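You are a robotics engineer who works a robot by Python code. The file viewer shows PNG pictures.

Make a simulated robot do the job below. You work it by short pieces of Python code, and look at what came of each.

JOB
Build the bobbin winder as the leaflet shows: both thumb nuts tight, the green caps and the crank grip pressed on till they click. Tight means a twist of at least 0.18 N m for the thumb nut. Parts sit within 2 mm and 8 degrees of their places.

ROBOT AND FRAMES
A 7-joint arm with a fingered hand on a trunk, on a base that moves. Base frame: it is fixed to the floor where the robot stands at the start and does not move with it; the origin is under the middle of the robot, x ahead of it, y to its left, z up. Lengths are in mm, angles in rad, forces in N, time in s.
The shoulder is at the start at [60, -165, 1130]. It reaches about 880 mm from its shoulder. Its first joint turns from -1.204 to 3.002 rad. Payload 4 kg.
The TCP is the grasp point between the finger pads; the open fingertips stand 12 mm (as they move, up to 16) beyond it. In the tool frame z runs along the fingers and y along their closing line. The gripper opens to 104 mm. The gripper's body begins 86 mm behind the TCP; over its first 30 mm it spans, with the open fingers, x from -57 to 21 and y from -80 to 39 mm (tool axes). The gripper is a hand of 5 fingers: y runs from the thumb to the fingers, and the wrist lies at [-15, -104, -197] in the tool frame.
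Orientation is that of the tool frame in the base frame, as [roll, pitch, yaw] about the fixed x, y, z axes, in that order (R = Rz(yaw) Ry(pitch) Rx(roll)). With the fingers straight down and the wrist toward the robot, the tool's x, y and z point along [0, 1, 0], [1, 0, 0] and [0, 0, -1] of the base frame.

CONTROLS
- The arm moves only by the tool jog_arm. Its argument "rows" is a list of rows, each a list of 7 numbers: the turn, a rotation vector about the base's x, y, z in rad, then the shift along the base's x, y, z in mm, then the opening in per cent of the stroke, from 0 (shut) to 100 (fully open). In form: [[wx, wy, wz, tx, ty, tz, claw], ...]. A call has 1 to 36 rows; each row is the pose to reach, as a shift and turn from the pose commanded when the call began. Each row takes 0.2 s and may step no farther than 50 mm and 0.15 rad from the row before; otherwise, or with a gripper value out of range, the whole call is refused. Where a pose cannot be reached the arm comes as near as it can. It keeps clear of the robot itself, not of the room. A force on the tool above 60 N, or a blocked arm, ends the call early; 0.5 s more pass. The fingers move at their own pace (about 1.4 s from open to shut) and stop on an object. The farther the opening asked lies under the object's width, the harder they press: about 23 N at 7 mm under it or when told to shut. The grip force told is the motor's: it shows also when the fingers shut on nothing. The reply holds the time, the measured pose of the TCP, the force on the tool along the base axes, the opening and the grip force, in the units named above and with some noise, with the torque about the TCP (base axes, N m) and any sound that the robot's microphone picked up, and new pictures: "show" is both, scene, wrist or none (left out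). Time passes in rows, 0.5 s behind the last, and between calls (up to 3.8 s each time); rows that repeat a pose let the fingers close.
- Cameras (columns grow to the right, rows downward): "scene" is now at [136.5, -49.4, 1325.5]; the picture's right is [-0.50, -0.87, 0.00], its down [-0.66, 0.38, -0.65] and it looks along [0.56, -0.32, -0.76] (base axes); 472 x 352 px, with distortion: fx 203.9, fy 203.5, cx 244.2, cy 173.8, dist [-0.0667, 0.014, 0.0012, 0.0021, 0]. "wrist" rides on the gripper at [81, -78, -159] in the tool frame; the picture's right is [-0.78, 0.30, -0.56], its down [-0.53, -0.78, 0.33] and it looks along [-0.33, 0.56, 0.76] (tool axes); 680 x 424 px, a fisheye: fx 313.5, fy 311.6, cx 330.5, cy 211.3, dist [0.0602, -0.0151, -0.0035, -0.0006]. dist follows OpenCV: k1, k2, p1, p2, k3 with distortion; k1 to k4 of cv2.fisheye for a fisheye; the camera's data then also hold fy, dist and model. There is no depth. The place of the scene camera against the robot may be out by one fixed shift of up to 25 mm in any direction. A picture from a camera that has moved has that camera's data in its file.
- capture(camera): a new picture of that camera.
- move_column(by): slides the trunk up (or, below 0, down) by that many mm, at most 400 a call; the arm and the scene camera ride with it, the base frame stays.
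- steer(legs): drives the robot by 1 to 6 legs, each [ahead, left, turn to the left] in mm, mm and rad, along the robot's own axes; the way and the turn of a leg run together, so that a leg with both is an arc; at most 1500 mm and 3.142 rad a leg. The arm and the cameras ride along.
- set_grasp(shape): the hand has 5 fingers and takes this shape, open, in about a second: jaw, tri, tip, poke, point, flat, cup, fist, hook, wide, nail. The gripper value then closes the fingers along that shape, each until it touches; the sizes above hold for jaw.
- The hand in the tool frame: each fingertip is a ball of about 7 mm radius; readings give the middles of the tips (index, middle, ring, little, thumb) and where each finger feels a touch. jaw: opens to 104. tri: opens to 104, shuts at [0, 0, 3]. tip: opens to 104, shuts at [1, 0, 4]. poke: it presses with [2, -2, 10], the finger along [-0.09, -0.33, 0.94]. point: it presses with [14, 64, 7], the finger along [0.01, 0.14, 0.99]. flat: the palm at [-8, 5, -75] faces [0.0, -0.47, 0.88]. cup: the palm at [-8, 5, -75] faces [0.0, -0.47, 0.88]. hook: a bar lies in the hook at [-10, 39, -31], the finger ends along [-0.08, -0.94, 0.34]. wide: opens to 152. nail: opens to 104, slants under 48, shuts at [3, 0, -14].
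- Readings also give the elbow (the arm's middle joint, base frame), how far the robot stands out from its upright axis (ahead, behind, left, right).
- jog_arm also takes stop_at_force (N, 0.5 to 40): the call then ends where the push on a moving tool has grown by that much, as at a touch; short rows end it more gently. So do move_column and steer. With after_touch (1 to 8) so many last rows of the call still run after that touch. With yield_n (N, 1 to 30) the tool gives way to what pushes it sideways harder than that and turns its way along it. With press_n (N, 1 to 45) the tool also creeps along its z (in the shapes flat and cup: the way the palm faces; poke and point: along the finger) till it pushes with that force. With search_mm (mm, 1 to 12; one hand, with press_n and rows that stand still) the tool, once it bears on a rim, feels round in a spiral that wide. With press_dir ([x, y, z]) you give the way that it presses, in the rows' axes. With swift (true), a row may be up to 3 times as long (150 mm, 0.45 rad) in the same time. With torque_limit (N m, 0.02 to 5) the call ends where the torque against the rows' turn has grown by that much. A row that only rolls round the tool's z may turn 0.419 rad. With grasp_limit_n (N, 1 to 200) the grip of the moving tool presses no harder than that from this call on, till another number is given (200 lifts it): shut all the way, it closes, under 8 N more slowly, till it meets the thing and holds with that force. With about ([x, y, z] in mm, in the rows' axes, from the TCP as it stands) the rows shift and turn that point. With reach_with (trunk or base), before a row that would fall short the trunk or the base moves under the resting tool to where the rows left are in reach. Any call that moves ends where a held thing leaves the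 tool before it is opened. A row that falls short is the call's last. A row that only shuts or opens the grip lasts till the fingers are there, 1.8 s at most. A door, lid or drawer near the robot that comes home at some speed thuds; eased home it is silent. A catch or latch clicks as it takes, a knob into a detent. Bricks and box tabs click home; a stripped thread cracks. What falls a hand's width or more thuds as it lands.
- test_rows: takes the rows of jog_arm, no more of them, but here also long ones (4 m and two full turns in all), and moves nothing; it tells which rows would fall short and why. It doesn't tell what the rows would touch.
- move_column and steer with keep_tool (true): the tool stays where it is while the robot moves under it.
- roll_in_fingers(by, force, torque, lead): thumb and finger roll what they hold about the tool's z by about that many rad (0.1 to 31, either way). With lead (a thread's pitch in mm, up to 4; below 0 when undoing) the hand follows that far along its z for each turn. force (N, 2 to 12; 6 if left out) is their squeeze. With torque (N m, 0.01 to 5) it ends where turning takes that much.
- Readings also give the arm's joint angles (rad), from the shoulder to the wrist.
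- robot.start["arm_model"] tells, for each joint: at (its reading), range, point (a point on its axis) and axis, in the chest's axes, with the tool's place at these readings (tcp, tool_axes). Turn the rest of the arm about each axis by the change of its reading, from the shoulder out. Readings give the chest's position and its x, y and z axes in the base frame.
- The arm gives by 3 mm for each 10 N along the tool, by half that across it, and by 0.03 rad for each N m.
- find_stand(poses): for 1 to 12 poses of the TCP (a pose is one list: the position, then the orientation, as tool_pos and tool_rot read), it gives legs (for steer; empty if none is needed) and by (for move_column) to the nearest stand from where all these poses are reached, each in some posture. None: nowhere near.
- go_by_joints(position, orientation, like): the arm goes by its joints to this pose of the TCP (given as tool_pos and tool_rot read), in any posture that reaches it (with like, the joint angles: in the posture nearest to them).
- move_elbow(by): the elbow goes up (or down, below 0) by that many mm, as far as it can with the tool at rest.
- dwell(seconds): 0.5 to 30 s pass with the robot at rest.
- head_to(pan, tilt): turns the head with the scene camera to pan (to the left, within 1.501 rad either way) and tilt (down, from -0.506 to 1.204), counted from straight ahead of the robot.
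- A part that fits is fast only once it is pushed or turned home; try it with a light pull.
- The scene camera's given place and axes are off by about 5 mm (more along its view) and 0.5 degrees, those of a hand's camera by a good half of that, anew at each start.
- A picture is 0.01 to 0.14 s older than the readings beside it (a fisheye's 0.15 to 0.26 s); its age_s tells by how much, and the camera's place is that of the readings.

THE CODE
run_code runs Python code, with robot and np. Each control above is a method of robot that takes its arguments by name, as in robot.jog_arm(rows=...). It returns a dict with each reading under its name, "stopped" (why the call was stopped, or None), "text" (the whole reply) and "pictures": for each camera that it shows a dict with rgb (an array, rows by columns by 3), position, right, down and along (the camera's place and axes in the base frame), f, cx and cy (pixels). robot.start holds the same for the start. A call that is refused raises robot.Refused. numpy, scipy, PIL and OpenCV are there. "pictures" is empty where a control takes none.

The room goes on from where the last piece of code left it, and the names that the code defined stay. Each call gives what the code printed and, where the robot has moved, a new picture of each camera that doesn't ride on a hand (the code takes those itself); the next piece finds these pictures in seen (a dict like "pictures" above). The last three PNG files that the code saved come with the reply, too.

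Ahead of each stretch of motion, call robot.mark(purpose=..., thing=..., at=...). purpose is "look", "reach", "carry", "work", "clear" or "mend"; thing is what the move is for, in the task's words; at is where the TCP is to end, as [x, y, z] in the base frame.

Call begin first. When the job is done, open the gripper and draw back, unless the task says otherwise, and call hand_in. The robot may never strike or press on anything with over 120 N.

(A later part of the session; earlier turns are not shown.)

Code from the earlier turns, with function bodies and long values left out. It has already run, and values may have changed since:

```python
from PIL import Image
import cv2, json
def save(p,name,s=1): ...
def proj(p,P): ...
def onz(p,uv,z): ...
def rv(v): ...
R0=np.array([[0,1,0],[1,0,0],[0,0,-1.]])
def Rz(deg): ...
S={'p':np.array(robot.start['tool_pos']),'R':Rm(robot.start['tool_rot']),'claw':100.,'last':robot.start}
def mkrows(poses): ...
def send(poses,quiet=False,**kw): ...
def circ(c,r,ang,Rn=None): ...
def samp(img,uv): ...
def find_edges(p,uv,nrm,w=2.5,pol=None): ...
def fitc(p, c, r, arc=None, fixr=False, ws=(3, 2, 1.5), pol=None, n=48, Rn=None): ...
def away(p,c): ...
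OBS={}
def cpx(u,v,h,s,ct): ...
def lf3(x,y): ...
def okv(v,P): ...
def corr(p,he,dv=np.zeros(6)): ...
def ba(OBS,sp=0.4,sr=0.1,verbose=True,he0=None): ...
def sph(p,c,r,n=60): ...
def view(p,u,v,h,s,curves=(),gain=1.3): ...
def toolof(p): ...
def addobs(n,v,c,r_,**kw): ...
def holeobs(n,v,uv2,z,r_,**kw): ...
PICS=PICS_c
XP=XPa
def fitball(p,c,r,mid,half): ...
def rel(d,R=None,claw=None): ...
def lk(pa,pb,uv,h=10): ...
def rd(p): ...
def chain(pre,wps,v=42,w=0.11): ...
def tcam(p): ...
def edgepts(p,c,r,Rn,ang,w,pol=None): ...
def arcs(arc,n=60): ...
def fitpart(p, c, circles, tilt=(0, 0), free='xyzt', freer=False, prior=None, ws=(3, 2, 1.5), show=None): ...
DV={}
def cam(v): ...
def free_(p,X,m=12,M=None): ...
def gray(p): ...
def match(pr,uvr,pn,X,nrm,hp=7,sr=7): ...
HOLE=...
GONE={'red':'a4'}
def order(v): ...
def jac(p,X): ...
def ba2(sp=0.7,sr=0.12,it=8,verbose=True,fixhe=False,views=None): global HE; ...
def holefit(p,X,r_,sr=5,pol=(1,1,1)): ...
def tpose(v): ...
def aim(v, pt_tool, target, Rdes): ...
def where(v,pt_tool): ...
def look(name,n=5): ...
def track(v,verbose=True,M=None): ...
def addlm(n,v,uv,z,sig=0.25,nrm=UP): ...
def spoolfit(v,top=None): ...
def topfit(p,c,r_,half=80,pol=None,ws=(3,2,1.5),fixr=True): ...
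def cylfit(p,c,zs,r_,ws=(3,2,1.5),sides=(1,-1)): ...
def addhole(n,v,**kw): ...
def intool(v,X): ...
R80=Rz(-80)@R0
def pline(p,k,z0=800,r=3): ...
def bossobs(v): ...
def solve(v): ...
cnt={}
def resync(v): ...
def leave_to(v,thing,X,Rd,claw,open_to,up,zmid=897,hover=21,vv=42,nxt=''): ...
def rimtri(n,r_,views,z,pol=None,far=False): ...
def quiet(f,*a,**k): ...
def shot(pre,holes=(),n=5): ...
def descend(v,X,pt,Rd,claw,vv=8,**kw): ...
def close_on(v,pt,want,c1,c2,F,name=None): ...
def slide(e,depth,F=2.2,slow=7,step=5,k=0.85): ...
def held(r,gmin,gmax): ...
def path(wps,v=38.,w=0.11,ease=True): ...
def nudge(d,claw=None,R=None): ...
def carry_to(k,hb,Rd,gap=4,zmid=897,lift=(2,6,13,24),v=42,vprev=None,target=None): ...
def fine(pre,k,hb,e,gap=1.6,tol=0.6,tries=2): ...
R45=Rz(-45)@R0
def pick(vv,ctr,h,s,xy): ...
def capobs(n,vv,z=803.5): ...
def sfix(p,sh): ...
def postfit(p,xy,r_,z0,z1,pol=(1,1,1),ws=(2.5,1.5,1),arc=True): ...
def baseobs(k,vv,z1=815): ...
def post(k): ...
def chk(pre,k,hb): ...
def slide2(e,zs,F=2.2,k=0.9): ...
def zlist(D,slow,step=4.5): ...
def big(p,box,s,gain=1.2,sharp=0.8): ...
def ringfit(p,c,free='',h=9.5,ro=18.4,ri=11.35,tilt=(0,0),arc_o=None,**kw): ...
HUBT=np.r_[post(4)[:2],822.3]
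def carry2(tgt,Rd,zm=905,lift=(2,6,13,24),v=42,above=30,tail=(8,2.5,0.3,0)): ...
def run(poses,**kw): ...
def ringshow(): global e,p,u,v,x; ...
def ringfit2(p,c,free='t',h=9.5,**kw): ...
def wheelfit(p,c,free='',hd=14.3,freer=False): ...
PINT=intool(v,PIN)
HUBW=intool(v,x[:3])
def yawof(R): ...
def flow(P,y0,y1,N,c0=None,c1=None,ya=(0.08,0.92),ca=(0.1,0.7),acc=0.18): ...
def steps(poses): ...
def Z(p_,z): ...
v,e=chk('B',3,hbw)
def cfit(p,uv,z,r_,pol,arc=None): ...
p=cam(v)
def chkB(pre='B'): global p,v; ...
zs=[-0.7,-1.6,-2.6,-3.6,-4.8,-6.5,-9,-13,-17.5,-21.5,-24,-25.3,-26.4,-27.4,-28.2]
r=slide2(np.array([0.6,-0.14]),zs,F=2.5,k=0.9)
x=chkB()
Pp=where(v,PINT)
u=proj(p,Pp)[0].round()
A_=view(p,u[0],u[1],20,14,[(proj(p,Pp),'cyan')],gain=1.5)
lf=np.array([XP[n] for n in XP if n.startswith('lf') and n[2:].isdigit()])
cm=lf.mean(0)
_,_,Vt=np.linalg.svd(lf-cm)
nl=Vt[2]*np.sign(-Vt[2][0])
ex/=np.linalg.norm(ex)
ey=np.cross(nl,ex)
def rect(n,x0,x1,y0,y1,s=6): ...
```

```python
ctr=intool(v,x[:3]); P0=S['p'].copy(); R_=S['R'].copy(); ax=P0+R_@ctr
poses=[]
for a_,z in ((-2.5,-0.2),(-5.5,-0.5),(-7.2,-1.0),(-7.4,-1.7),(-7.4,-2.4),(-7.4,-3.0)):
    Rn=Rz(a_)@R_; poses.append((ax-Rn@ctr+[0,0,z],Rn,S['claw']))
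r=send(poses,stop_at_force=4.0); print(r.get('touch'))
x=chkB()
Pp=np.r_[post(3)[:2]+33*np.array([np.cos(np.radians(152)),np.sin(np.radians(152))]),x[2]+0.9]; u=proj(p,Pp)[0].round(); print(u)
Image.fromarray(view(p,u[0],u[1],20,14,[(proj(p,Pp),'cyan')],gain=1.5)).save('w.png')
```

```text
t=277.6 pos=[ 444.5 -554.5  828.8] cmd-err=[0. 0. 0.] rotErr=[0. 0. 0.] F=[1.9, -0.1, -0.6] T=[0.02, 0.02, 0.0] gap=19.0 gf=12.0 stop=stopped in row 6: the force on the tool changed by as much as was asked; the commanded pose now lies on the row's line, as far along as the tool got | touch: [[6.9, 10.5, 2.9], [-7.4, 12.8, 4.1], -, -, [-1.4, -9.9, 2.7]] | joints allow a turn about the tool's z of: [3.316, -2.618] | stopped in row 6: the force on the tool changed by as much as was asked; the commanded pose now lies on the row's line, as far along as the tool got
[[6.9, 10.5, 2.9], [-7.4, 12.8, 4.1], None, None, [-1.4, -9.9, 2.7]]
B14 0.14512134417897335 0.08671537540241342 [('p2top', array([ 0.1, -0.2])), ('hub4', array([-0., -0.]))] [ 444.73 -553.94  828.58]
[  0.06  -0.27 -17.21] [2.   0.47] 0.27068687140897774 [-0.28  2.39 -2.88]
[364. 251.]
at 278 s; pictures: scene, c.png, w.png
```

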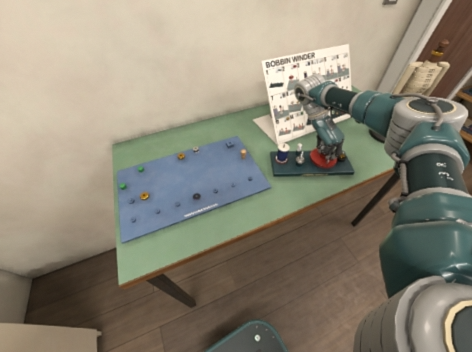

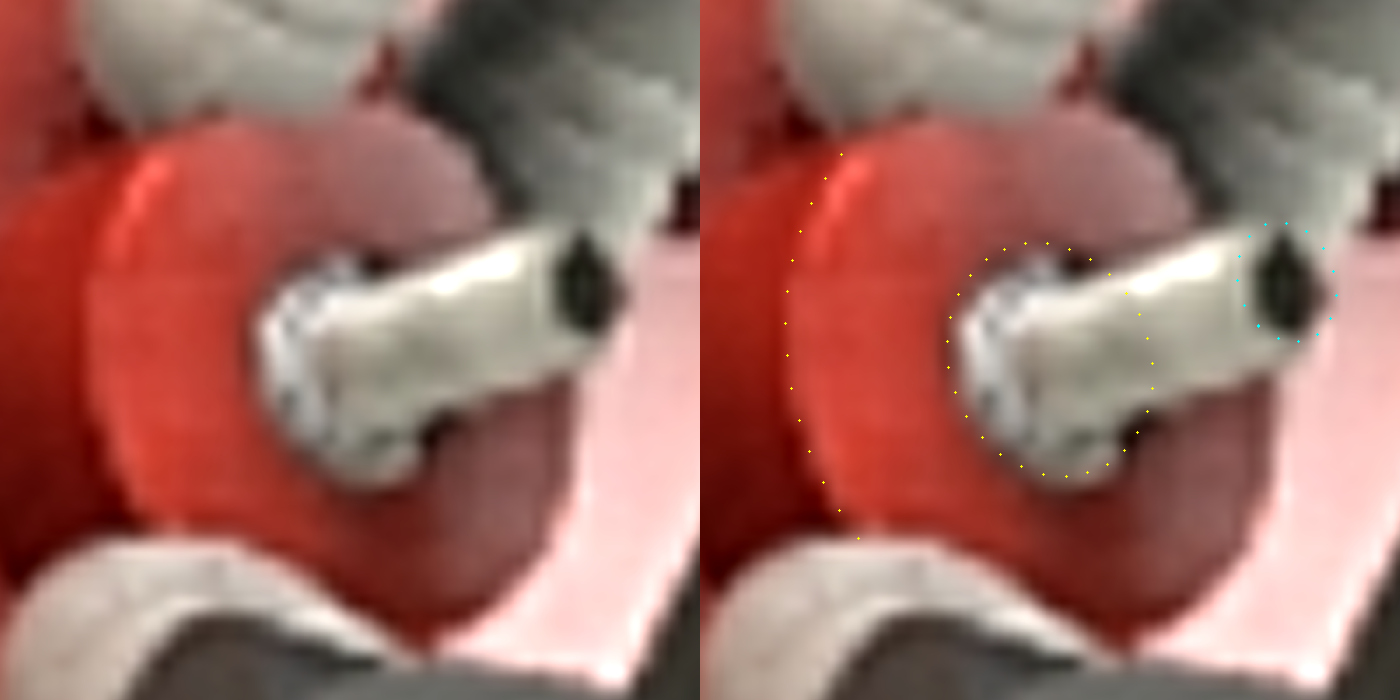

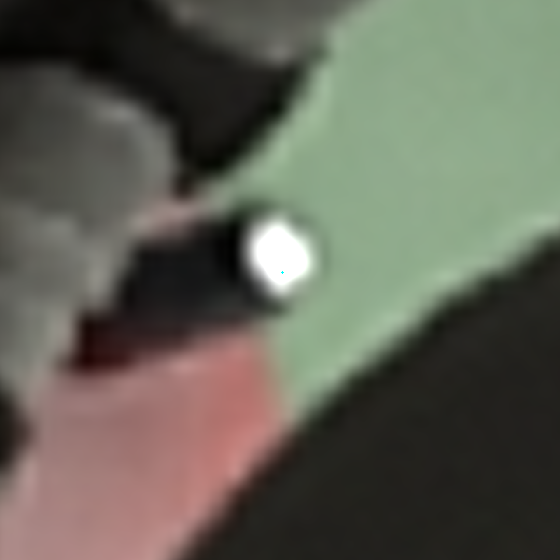

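```python
WHT=831.4
def depart(v,thing,X,yaw,claw,open_to,up,nxt,zm=903,hover=21,N=None,hold=0.42,ya=(0.17,0.9),go_=True):
    X=np.array(X,float); robot.mark(purpose='clear',thing=thing,at=list(map(float,S['p']+[0,0,up])))
    if open_to is not None: send([rel([0,0,0],claw=float(open_to))],quiet=True)
    resync(v); S['R']=Rz(yawof(S['R']))@R0 if False else S['R']
    P0=S['p'].copy(); tgt=X+[0,0,hover]; dn=(tgt-P0)*[1,1,0]; Lh=np.linalg.norm(dn); dn/=Lh; zu=P0[2]+up; zm=max(zm,zu+10)
    W_=[P0,P0+[0,0,up*0.6],P0+[0,0,up]+dn*1.5,Z(P0+dn*28,zu+0.65*(zm-zu)),Z(P0+dn*70,zm),Z(P0+dn*max(90,hold*Lh),zm),Z(tgt-dn*32,tgt[2]+25),tgt+[0,0,7]-dn*3,tgt]
    y0=yawof(S['R']); y0=y0-360 if y0>90 else y0
    Ltot=np.linalg.norm(np.diff(np.array(W_),axis=0),axis=1).sum()
    N=N or int(max(Ltot/0.75/34,abs(yaw-y0)/7.6/0.9/(ya[1]-ya[0])))+1
    poses=flow(W_,y0,yaw,N,c1=float(claw),ya=ya,ca=(0.3,0.8),acc=0.25); poses.append(poses[-1])
    print(len(poses),steps(poses))
    robot.mark(purpose='reach',thing=nxt,at=[float(a) for a in X])
    return run(poses)
print(robot.test_rows(rows=mkrows([(np.array([500,-480,903.]),Rz(-130)@R0,50),(XP['bob']+[0,0,21],R45,50),(XP['bob']+[0,0,-2],R45,50)]))['text'].split('\n')[0])
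r=depart(v,'red wheel',XP['bob'],-45,34,33,36,'steel bobbin',ya=(0.25,0.92))
print(r['joint angles'],r['elbow'],HOLE)
v=shot('C',holes=('nut1','nut2','bob'))
for n in ('cap1','cap2'): capobs(n,v)
quiet(ba2,verbose=False,it=3,fixhe=True); print(sum(v in o for o in OBS.values()),tpose(v)[0],DV[v],XP['bob'],intool(v,XP['bob']))
p=cam(v); u=proj(p,XP['bob'])[0]
ang=np.linspace(0,6.28,40)
Image.fromarray(view(p,u[0],u[1],36,12,[(proj(p,circ(XP['bob'],10.5,ang)),'yellow'),(proj(p,circ(XP['bob']-[0,0,12],10.5,ang)),'cyan')],gain=1.3)).save('c.png'); save(PICS[v],'w.png',2)
```

```text
every row is in reach
28 (np.float64(26.27333989807273), np.float64(0.12892234439462757))
t=284.9 pos=[ 720.7 -189.3  824.5] cmd-err=[-0.49 -0.5   1.04] rotErr=[-0.27  0.06 -0.08] F=[0.2, -0.4, 0.6] T=[0.04, 0.03, -0.02] gap=35.1 gf=0.1 stop=None | joints allow a turn about the tool's z of: [0.698, -1.047]
[1.609, 0.412, -2.028, 1.096, -2.028, 1.187, -1.457] [380.5, -286.3, 1139.2] {'w1': 3.3, 'd1': 3.3, 'blk': 3.2, 'd2': 3.3, 'w2': 3.3, 'yel': 3.2, 'big': 5.3, 'nut1': 3.1, 'nut2': 3.1, 'bob': 3.1, 'hubT': 3.1, 'spoolT': 3.2, 'whl': 5.3, 'sock': 3.1, 'red': 3.5}
code20:26: RuntimeWarning: invalid value encountered in divide
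  e,b=find_edges(p,uv,nr,w,pol); wt=np.sqrt(np.clip(b/np.median(b),0,1.2))
Traceback (most recent call last):
  File "code74", line 4, in quiet
    with contextlib.redirect_stdout(io.StringIO()): return f(*a,**k)
                                                           ~^^^^^^^^
  File "code67", line 3, in addhole
    p=cam(v); c,rr,e=holefit(p,XP[n],HOLE[n],pol=POL.get(n,(1,1,1)),**kw)
                     ~~~~~~~^^^^^^^^^^^^^^^^^^^^^^^^^^^^^^^^^^^^^^^^^^^^^
  File "code37", line 8, in holefit
    return fitc(p,c,r_,ws=(1.2,1,1),pol=pol,n=30)
  File "code20", line 28, in fitc
    s=least_squares(f,np.r_[c[:2],r][:2 if fixr else 3],loss='cauchy',f_scale=0.3)
ValueError: Residuals are not finite in the initial point.
at 285 s; pictures: scene
```

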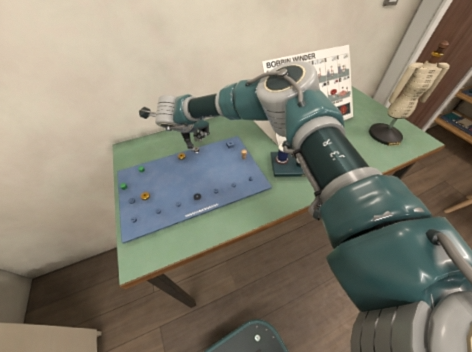

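```python
v='C11'
def inimg(p,X,m=14): 
    u=proj(p,X)[0]; return m<u[0]<680-m and m<u[1]<424-m
def marks(v,holes=(),caps=('cap1','cap2')):
    p=cam(v)
    for n in holes:
        if inimg(p,XP[n]):
            try: addhole(n,v)
            except Exception as ex: print('fail',n)
    for n in caps:
        if inimg(p,XP[n],25):
            try: capobs(n,v)
            except Exception as ex: print('fail',n)
    quiet(ba2,verbose=False,it=3,fixhe=True); p=cam(v)
    print([(n,np.round(OBS[n][v]-proj(p,XP[n])[0],1).tolist()) for n in OBS if v in OBS[n]],tpose(v)[0],DV[v][:3])
    return p
p=marks(v,('nut1','nut2','bob')); print(XP['bob'],intool(v,XP['bob']))
u=proj(p,XP['bob'])[0]
ang=np.linspace(0,6.28,40)
Image.fromarray(view(p,u[0],u[1],36,12,[(proj(p,circ(XP['bob'],10.5,ang)),'yellow'),(proj(p,circ(XP['bob']-[0,0,12],10.5,ang)),'cyan')],gain=1.3)).save('c.png'); save(PICS[v],'w.png',2)
```

```text
hole nut2 C11 [ 713.29 -127.77  803.48] 3.21 0.13 True
hole bob C11 [ 720.86 -187.63  802.46] 2.9 0.19 True
[('nut2', [-0.1, -0.2]), ('bob', [0.1, 0.2])] [ 720.52 -190.25  824.85] [-0.07 -0.68  0.22]
[ 721.16 -188.64  802.52] [ 1.71 -0.75 22.31]
at 285 s; pictures: c.png, w.png
```

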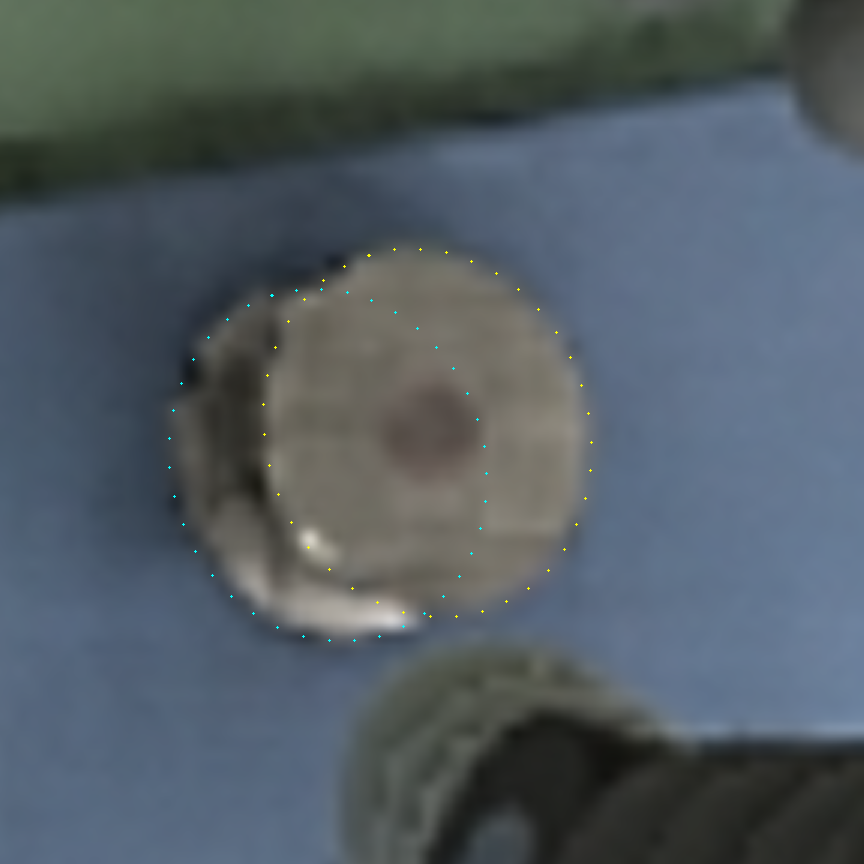

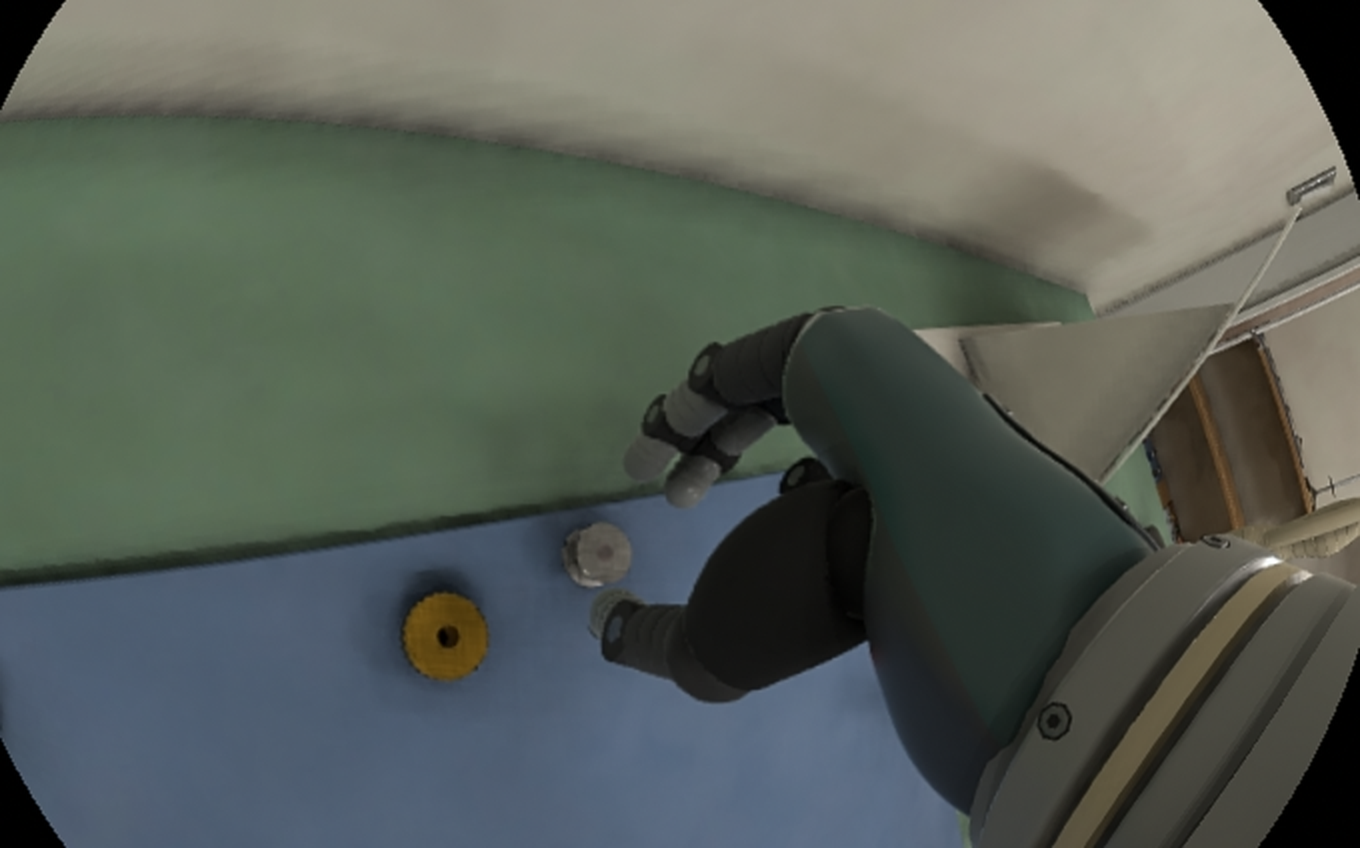

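```python
r=descend(v,XP['bob'],[0.2,1.5,-1.3],R45,29.,vv=7,stop_at_force=3.0)
cnt['C']+=1; v='C%d'%cnt['C']; look(v); track(v,verbose=False); p=marks(v,('nut2','bob')); print(intool(v,XP['bob']),r['fingertips'])
def bobfit(p,c,free='',freer=False):
    a=away(p,c)
    C=[(0,10.4,[(a-60,a+20)],None),(0,3.1,[(a-180,a+180)],(1,1,1)),(0,10.4,[(a+95,a+215)],None),(-12,10.4,[(a+115,a+210)],None)]
    return fitpart(p,c,C,free=free,freer=freer,ws=(2,1.5,1))
x,e_,cv=bobfit(p,XP['bob']); print(x,e_,intool(v,x[:3]))
u=proj(p,XP['bob'])[0]; Image.fromarray(view(p,u[0],u[1],40,11,cv,gain=1.3)).save('c.png')
```

```text
t=286.7 pos=[ 719.8 -186.4  801.7] cmd-err=[-0.83 -0.13  1.86] rotErr=[ 0.03 -0.06 -0.02] F=[0.5, 0.5, -0.8] T=[0.0, 0.02, -0.01] gap=31.5 gf=0.0 stop=None | joints allow a turn about the tool's z of: [0.698, -1.047]
hole nut2 C12 [ 712.6  -128.25  803.55] 3.33 0.08 True
hole bob C12 [ 718.99 -188.18  802.52] 3.75 0.39 False
[('nut2', [-0.0, 0.0]), ('standb', [0.2, -0.0])] [ 720.76 -186.7   801.2 ] [ 0.44 -0.47 -0.04]
[-1.07  1.64 -1.34] [[9.2, 22.0, 4.0], [-9.7, 22.2, 4.2], [-25.1, -6.7, -55.2], [-35.3, -7.5, -62.2], [0.5, -22.7, 3.3]]
[ 721.39 -188.85  802.53    0.      0.     10.4     3.1    10.4    10.4 ] 0.3630152896508978 [-1.06  1.96 -1.34]
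at 287 s; pictures: scene, c.png
```

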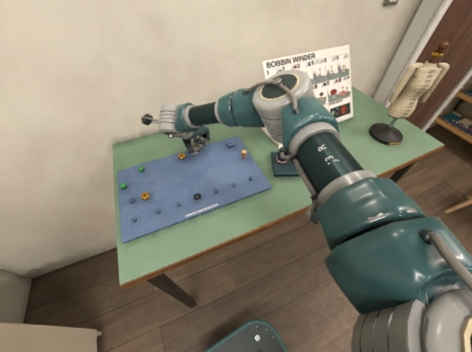

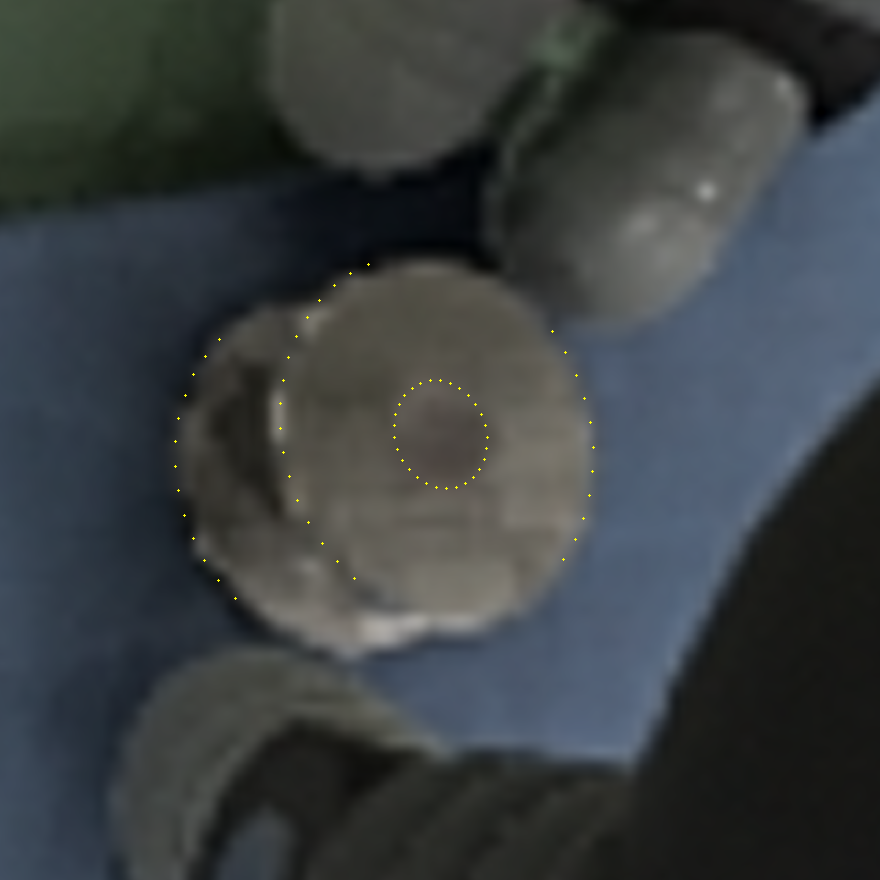

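```python
pt=(intool(v,x[:3])+intool(v,XP['bob']))/2
r=close_on(v,pt,np.array([0.0,1.8,-1.4]),25,8,4.5); print(r.get('touch'))
cnt['C']+=1; v='C%d'%cnt['C']; look(v); track(v,verbose=False); OBS['bob'].pop(v,None); GONE['bob']=v; p=marks(v,('nut2',)); print(intool(v,XP['bob']),r['fingertips'])
x,e_,cv=bobfit(p,XP['bob']); print(x,e_,intool(v,x[:3]))
u=proj(p,XP['bob'])[0]; Image.fromarray(np.hstack([view(p,u[0],u[1],36,10,[],gain=1.6),view(p,u[0],u[1],36,10,cv,gain=1.6)])).save('c.png')
```

```text
t=288.2 pos=[ 720.4 -185.7  800.8] cmd-err=[0.53 1.32 1.03] rotErr=[ 0.07 -0.01 -0.02] F=[0.1, 0.3, 1.0] T=[0.01, 0.01, 0.01] gap=19.4 gf=4.8 stop=None | mean force: [-0.15, -0.02, 1.11] | touch: [[4.5, 10.6, 3.0], [-3.8, 10.1, 3.3], -, -, [2.0, -11.4, 5.5]] | joints allow a turn about the tool's z of: [0.698, -1.047]
[[8.6, 16.3, 2.6], [-9.2, 13.8, 3.3], [-24.8, -6.7, -56.1], [-35.3, -7.5, -62.2], [0.2, -14.2, 2.6]]
[[4.5, 10.6, 3.0], [-3.8, 10.1, 3.3], None, None, [2.0, -11.4, 5.5]]
hole nut2 C13 [ 713.42 -127.89  803.56] 3.3 0.1 True
[('nut2', [-0.0, 0.0]), ('standb', [-0.0, 0.0])] [ 720.09 -186.66  800.81] [-0.19 -0.56  0.22]
[-0.62  2.13 -1.72] [[8.6, 16.3, 2.6], [-9.2, 13.8, 3.3], [-24.8, -6.7, -56.1], [-35.3, -7.5, -62.2], [0.2, -14.2, 2.6]]
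[ 720.73 -187.22  802.52    0.      0.     10.4     3.1    10.4    10.4 ] 0.2732940423034425 [ 0.07  0.85 -1.71]
at 288 s; pictures: scene, c.png
```

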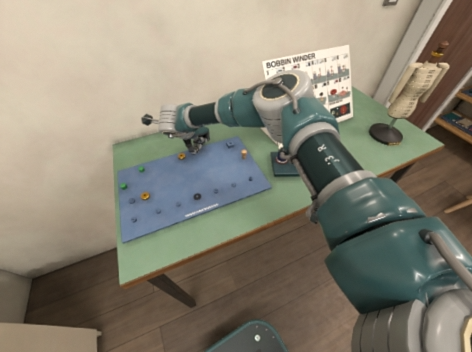

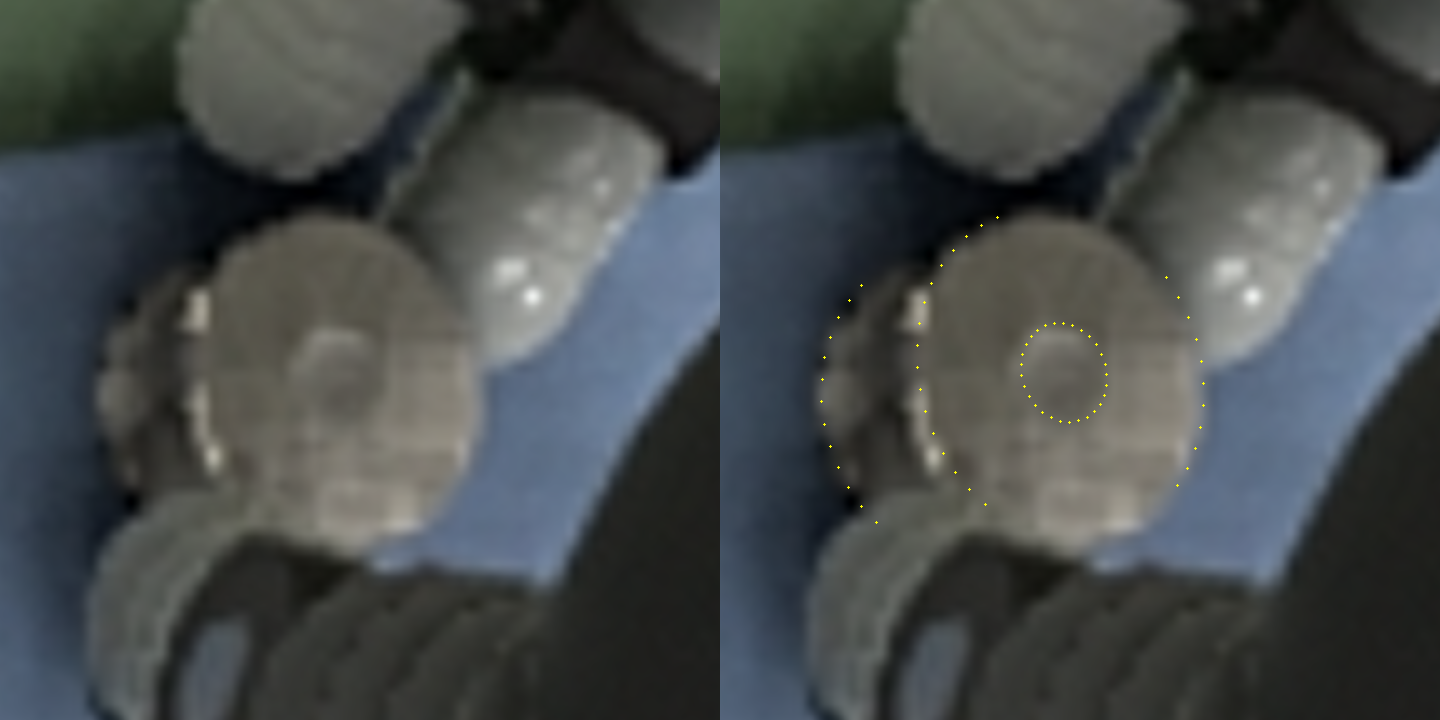

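```python
hb=intool(v,x[:3])+[0,0,12.]
def carry3(v,thing,tgt,yaw,zm=905,endz=None,N=None,ya=(0.12,0.85),lift=20,reach=110,land=60):
    robot.mark(purpose='carry',thing=thing,at=[float(tgt[0]),float(tgt[1]),float(tgt[2] if endz is None else endz)])
    resync(v); P0=S['p'].copy(); dn=(tgt-P0)*[1,1,0]; Lh=np.linalg.norm(dn); dn/=Lh; zm=max(zm,tgt[2]+18)
    W_=[P0,P0+[0,0,lift],Z(P0+dn*30,P0[2]+0.6*(zm-P0[2])),Z(P0+dn*reach,zm),Z(tgt-dn*land,zm),Z(tgt-dn*15,tgt[2]+0.62*(zm-tgt[2])),tgt+[0,0,6],tgt]
    y0=yawof(S['R']); y0=y0-360 if y0>90 else y0
    Ltot=np.linalg.norm(np.diff(np.array(W_),axis=0),axis=1).sum()
    N=N or int(max(Ltot/0.72/36,abs(yaw-y0)/7.6/0.9/(ya[1]-ya[0])))+1
    poses=flow(W_,y0,yaw,N,ya=ya,acc=0.28); poses.append(poses[-1]); print(len(poses),steps(poses))
    return run(poses)
r=carry3(v,'steel bobbin',post(4)+[0,0,4.5]-R80@hb,-80,endz=832.6,land=120); print(r['fingertips'])
v,e=chk('D',4,hb)
p=cam(v); c0=where(v,hb-[0,0,12]); x,e_,cv=bobfit(p,c0); print(x,e_,intool(v,x[:3]))
x2,e_,cv2_=bobfit(p,c0,free='t'); print(x2,np.degrees(x2[3:5]),e_,intool(v,x2[:3]))
u=proj(p,c0)[0]; Image.fromarray(np.hstack([view(p,u[0]-8,u[1],45,8,[],gain=1.6),view(p,u[0]-8,u[1],45,8,cv+[(proj(p,circ(HUBT,11,ang)),'red')],gain=1.6)])).save('c.png')
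```

```text
24 (np.float64(37.70291556450442), np.float64(0.04036746734107388))
t=293.4 pos=[ 409.9 -610.3  859.7] cmd-err=[-1.54 -0.85 -0.58] rotErr=[-0.16  0.03  0.43] F=[0.1, -0.1, -0.4] T=[0.01, -0.04, -0.02] gap=16.9 gf=4.7 stop=None | touch: [[5.1, 11.6, 3.0], [-4.3, 8.5, 3.1], -, -, [0.5, -8.1, 2.7]] | joints allow a turn about the tool's z of: [2.094, -1.047]
[[7.9, 14.7, 3.2], [-9.7, 12.9, 2.6], [-24.7, -6.0, -62.6], [-35.4, -6.2, -69.1], [0.3, -15.0, 3.2]]
D11 part-post [-1.68 -1.53  3.41] n 19
[ 411.42 -612.87  860.91    0.      0.     10.4     3.1    10.4    10.4 ] 0.24593087609833164 [ 1.23  2.14 -1.72]
[ 411.4  -612.74  860.91   -0.03    0.03   10.4     3.1    10.4    10.4 ] [-1.53  1.97] 0.23253244928044284 [ 1.24  2.01 -1.72]
at 293 s; pictures: scene, c.png
```

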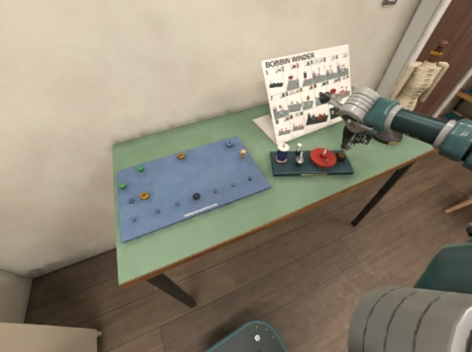

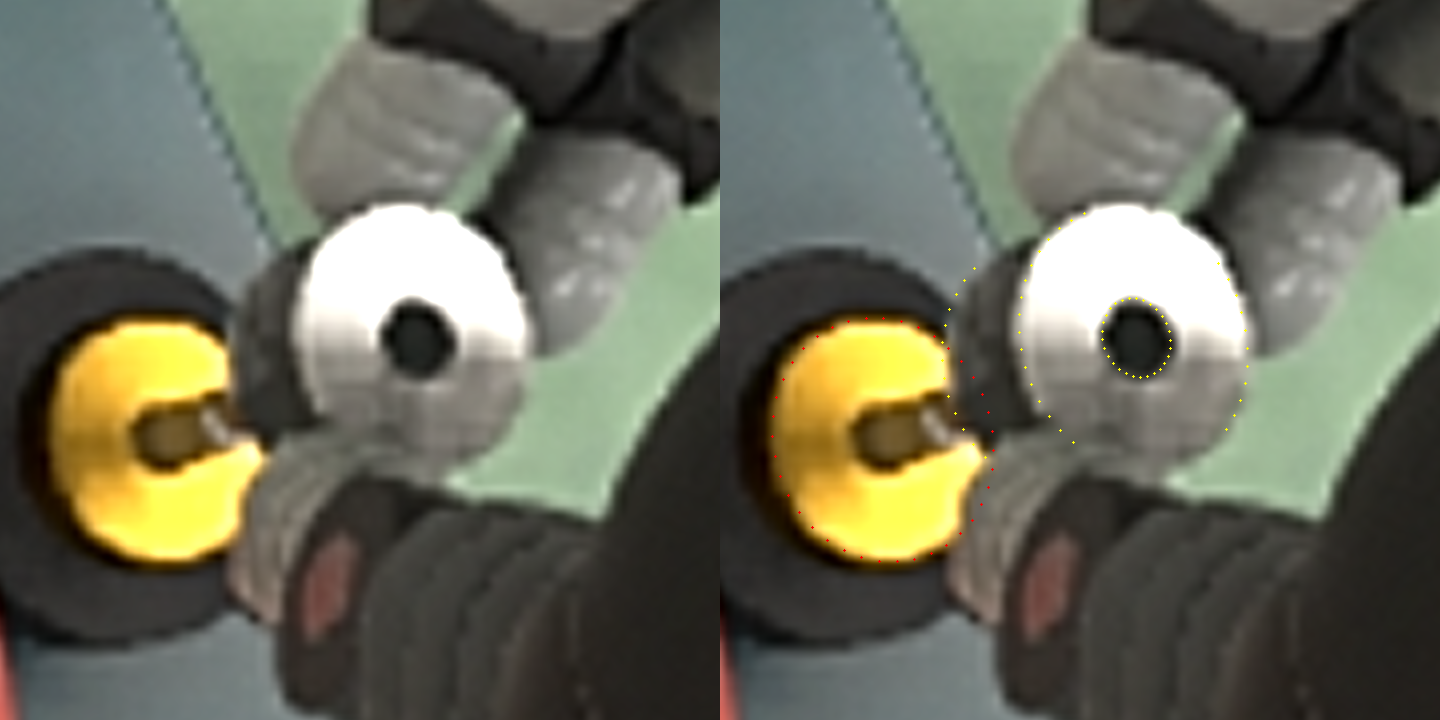

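```python
hb=np.array([1.1,2.1,10.28])
def bobshow(pre='D'):
    global v,e,p,x
    v,e=chk(pre,4,hb)
    p=cam(v); c0=where(v,hb-[0,0,12]); x,e_,cv=bobfit(p,c0); print('top-post',x[:3]-post(4),round(e_,2),intool(v,x[:3]))
    x2,e_,cv2_=bobfit(p,c0,free='t'); print(x2[:3]-post(4),np.degrees(x2[3:5]),round(e_,2))
    c,rr,e_=fitc(p,HUBT,11,arc=[(away(p,HUBT)+170,70)],fixr=True,ws=(2,1.5,1),pol=(-1,-1,1)); print('hub',c-HUBT,round(e_,2))
    u=proj(p,c0)[0]; Image.fromarray(np.hstack([view(p,u[0]-8,u[1],40,9,[],gain=1.4),view(p,u[0]-8,u[1],40,9,cv+[(proj(p,circ(HUBT,11,ang)),'red'),(proj(p,circ(post(4),2,ang[::3])),'cyan')],gain=1.4)])).save('c.png')
nudge([0.55,2.75,-1.2]); bobshow()
```

```text
D12 part-post [-0.01  0.83  2.13] n 19
top-post [-0.04  0.82 14.13] 0.26 [ 1.05  2.1  -1.72]
[ 0.    0.93 14.13] [-3.02  3.97] 0.19
hub [0.32 0.09 0.  ] 0.16
at 294 s; pictures: scene, c.png
```

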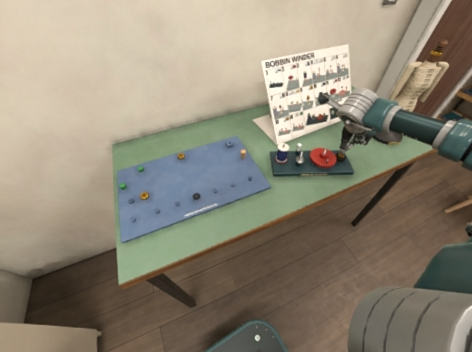

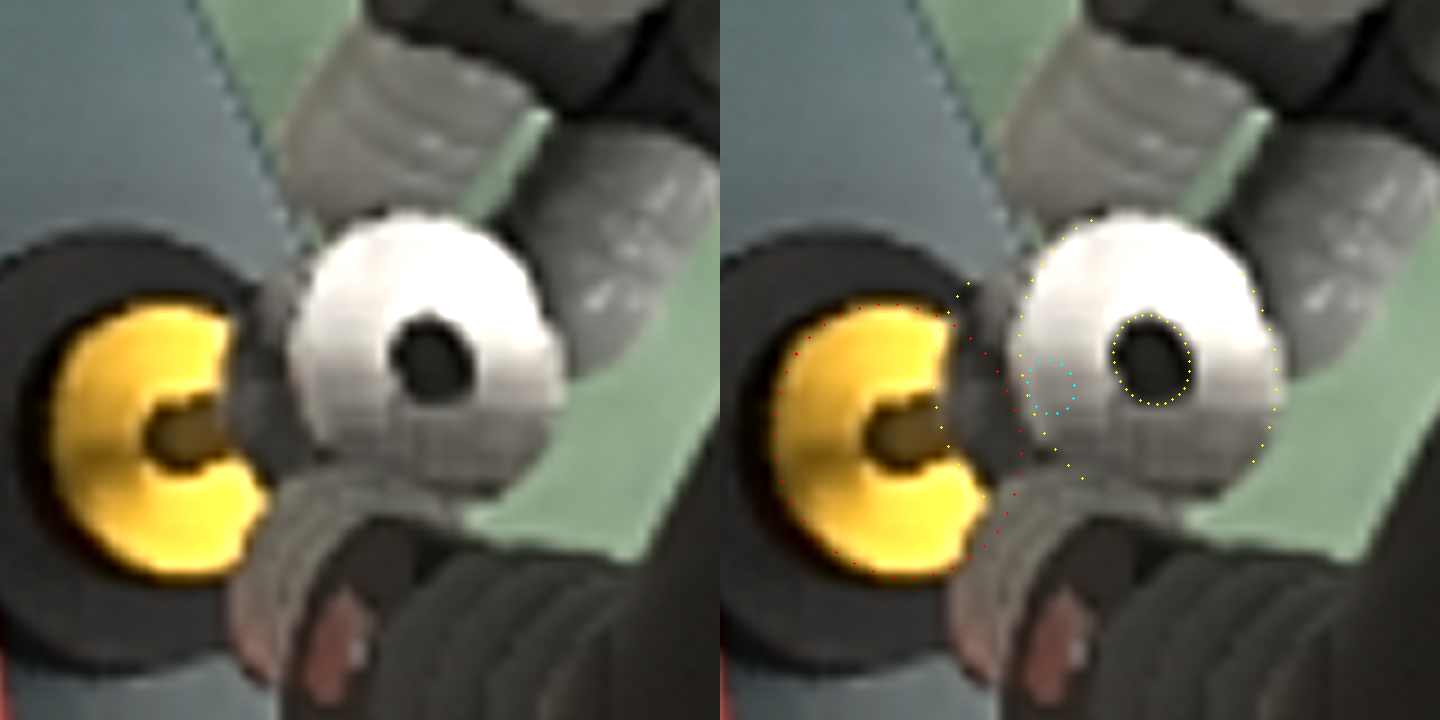

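```python
def slideT(e,zs,pivot,rot,F=2.2,nrot=3,k=0.9,**kw):
    P0=S['p'].copy(); R_=S['R'].copy(); ax=P0+R_@pivot; poses=[]
    for i,z in enumerate(zs):
        Rn=rv(np.radians(rot)*min(1,(i+1)/nrot))@R_; poses.append((ax-Rn@pivot+[-k*e[0],-k*e[1],z],Rn,S['claw']))
    r=send(poses,stop_at_force=F,**kw); print(r['fingertips']); return r
zs=[-0.5,-1.3,-2.3,-3.5,-6,-9,-11.3,-12.5,-13.5,-14.7,-16.5,-19,-22,-24,-25.2,-26.2]
r=slideT([-0.5,0.25],zs,hb,np.array([1.7,-1.8,0]),F=2.2); bobshow()
```

```text
t=297.0 pos=[ 410.7 -608.8  844.8] cmd-err=[0. 0. 0.] rotErr=[0. 0. 0.] F=[-0.6, 0.5, -0.4] T=[0.0, 0.0, 0.0] gap=16.7 gf=4.7 stop=stopped in row 12: the force on the tool changed by as much as was asked; the commanded pose now lies on the row's line, as far along as the tool got | touch: [[4.8, 10.0, 2.8], [-4.7, 9.2, 3.1], -, -, [0.6, -8.0, 3.3]] | joints allow a turn about the tool's z of: [2.094, -1.047] | stopped in row 12: the force on the tool changed by as much as was asked; the commanded pose now lies on the row's line, as far along as the tool got
[[8.7, 14.6, 3.0], [-9.7, 12.9, 2.6], [-25.0, -5.1, -64.0], [-35.4, -6.2, -69.1], [0.3, -15.0, 3.2]]
D13 part-post [  0.93   0.29 -11.32] n 19
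top-post [0.73 0.02 0.67] 0.26 [ 1.27  2.08 -1.71]
[0.76 0.01 0.67] [-3.2  -1.51] 0.25
hub [0.23 0.5  0.  ] 0.17
at 297 s; pictures: scene, c.png
```

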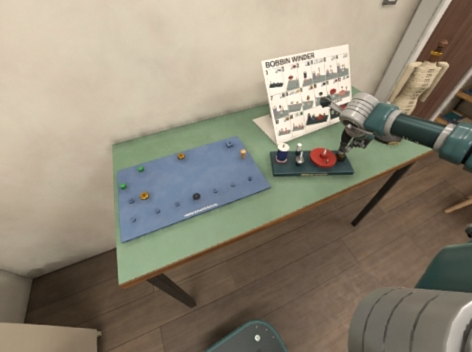

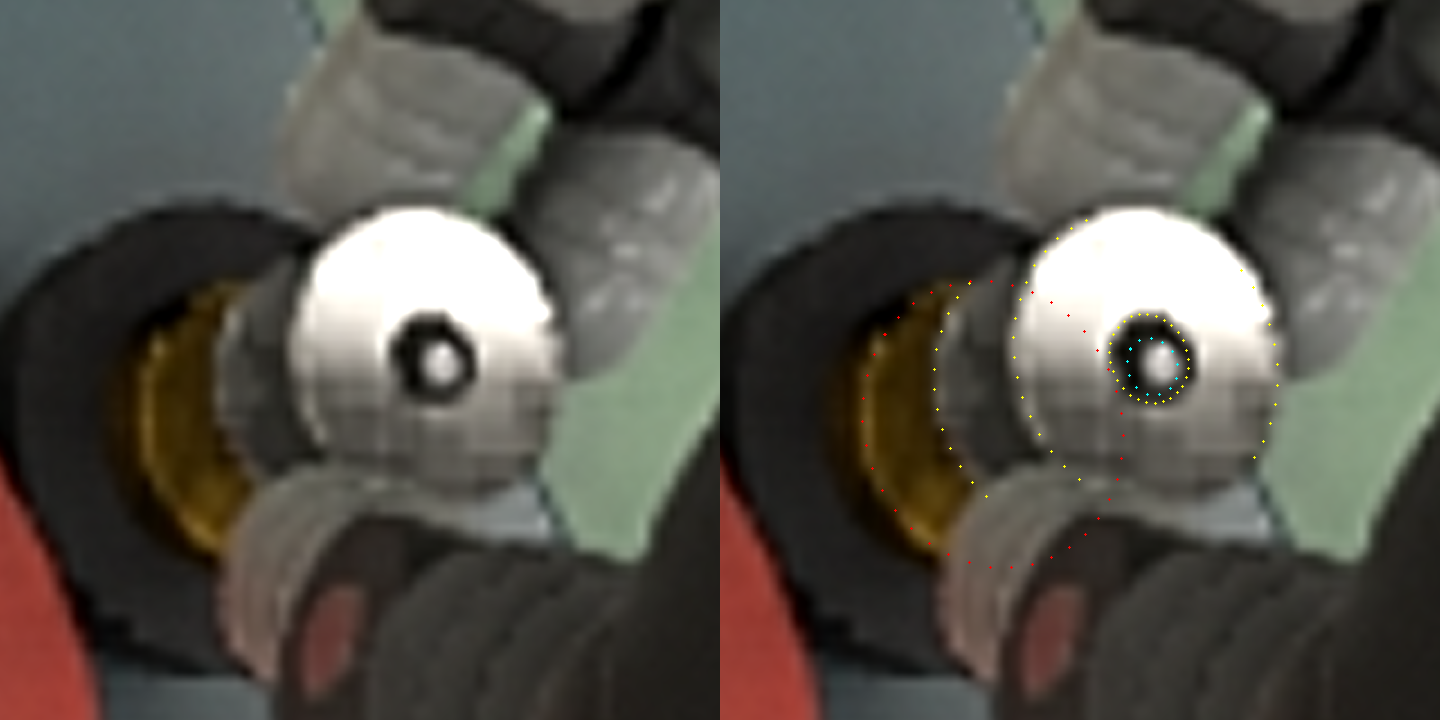

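```python
zs=[0.5,0.2,-0.7,-1.6,-2.6,-4,-6.5,-9,-10.8,-11.8,-12.7]
r=send([rel([-0.7,-0.15,z]) for z in zs],stop_at_force=2.2); print(r['fingertips']); bobshow()
```

```text
t=298.8 pos=[ 410.6 -608.6  844.7] cmd-err=[0. 0. 0.] rotErr=[0. 0. 0.] F=[0.0, 0.1, 0.7] T=[0.04, -0.04, 0.0] gap=16.8 gf=4.4 stop=stopped in row 6: the force on the tool changed by as much as was asked; the commanded pose now lies on the row's line, as far along as the tool got | touch: [[3.9, 11.2, 2.7], [-5.4, 9.2, 2.7], -, -, [-0.7, -7.4, 3.7]] | joints allow a turn about the tool's z of: [2.094, -1.047] | stopped in row 6: the force on the tool changed by as much as was asked; the commanded pose now lies on the row's line, as far along as the tool got
[[8.7, 14.6, 3.0], [-9.7, 12.9, 2.6], [-25.0, -5.1, -64.0], [-35.4, -6.2, -69.1], [0.3, -15.0, 3.2]]
D14 part-post [  0.37   0.24 -11.87] n 18
top-post [ 0.06 -0.47  0.12] 0.2 [ 1.08  2.5  -1.73]
[ 0.06 -0.44  0.12] [-1.79 -0.3 ] 0.19
hub [0.13 0.51 0.  ] 0.14
at 299 s; pictures: scene, c.png
```

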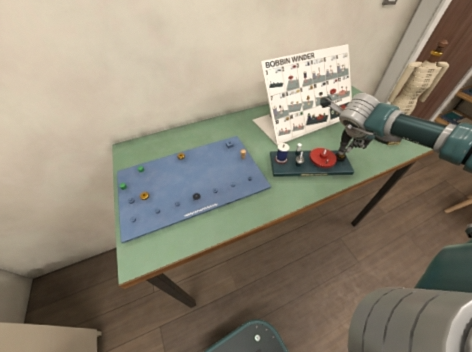

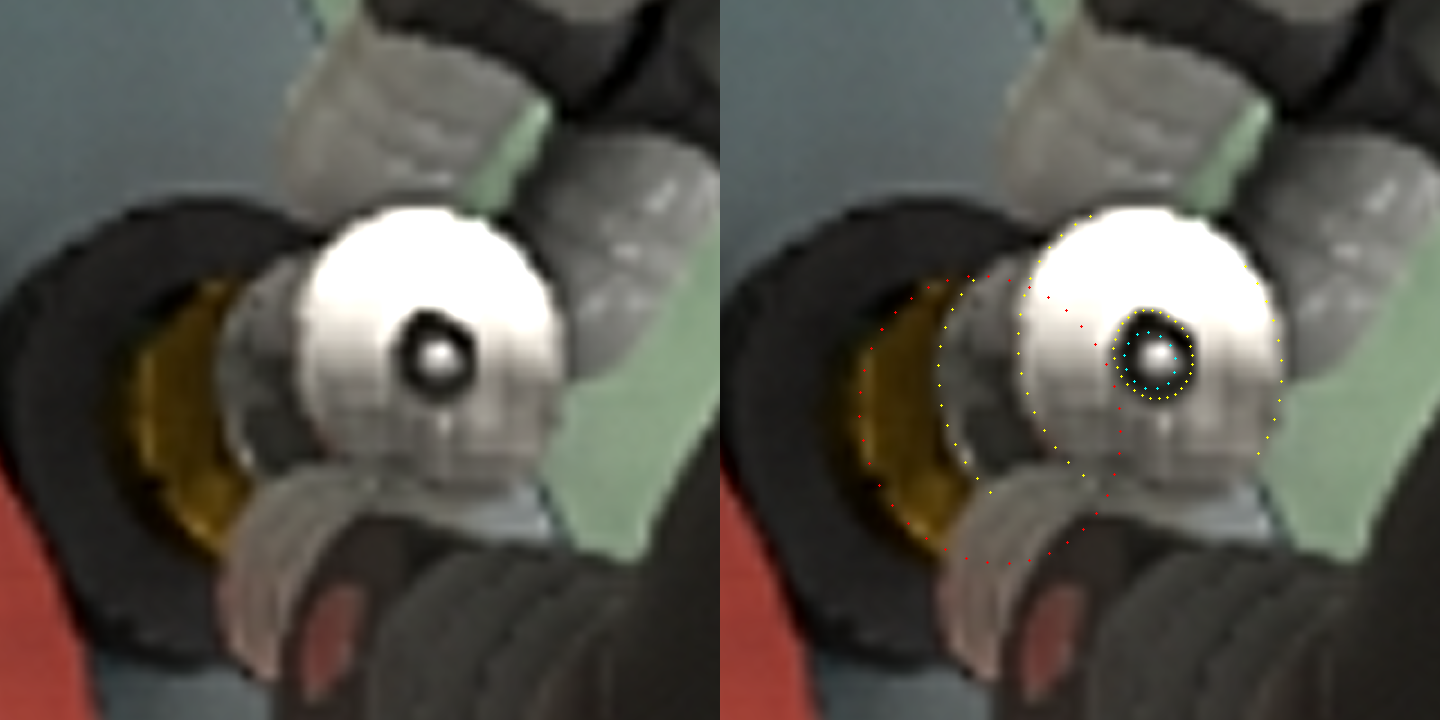

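```python
zs=[0.7,0.4,-0.6,-1.5,-2.6,-4,-6.5,-9,-10.6,-11.6,-12.5]
r=send([rel([-0.1,0.7,z]) for z in zs],stop_at_force=2.2); print(r['fingertips']); bobshow()
```

```text
t=300.4 pos=[ 411.3 -608.4  844.7] cmd-err=[0. 0. 0.] rotErr=[0. 0. 0.] F=[-0.2, 0.3, 0.6] T=[0.0, 0.01, 0.02] gap=16.9 gf=4.5 stop=stopped in row 5: the force on the tool changed by as much as was asked; the commanded pose now lies on the row's line, as far along as the tool got | touch: [[5.5, 10.4, 3.3], [-6.1, 9.5, 3.1], -, -, [-0.6, -8.3, 2.4]] | joints allow a turn about the tool's z of: [2.269, -1.047] | stopped in row 5: the force on the tool changed by as much as was asked; the commanded pose now lies on the row's line, as far along as the tool got
[[8.7, 14.6, 3.0], [-9.7, 12.9, 2.6], [-25.0, -5.1, -64.0], [-35.4, -6.2, -69.1], [0.0, -14.2, 3.2]]
D15 part-post [  0.24   0.91 -11.97] n 18
top-post [-0.14 -0.07  0.02] 0.22 [ 0.97  2.74 -1.74]
[-0.14 -0.07  0.02] [-0.78 -0.35] 0.23
hub [0.58 0.01 0.  ] 0.17
at 300 s; pictures: scene, c.png
```

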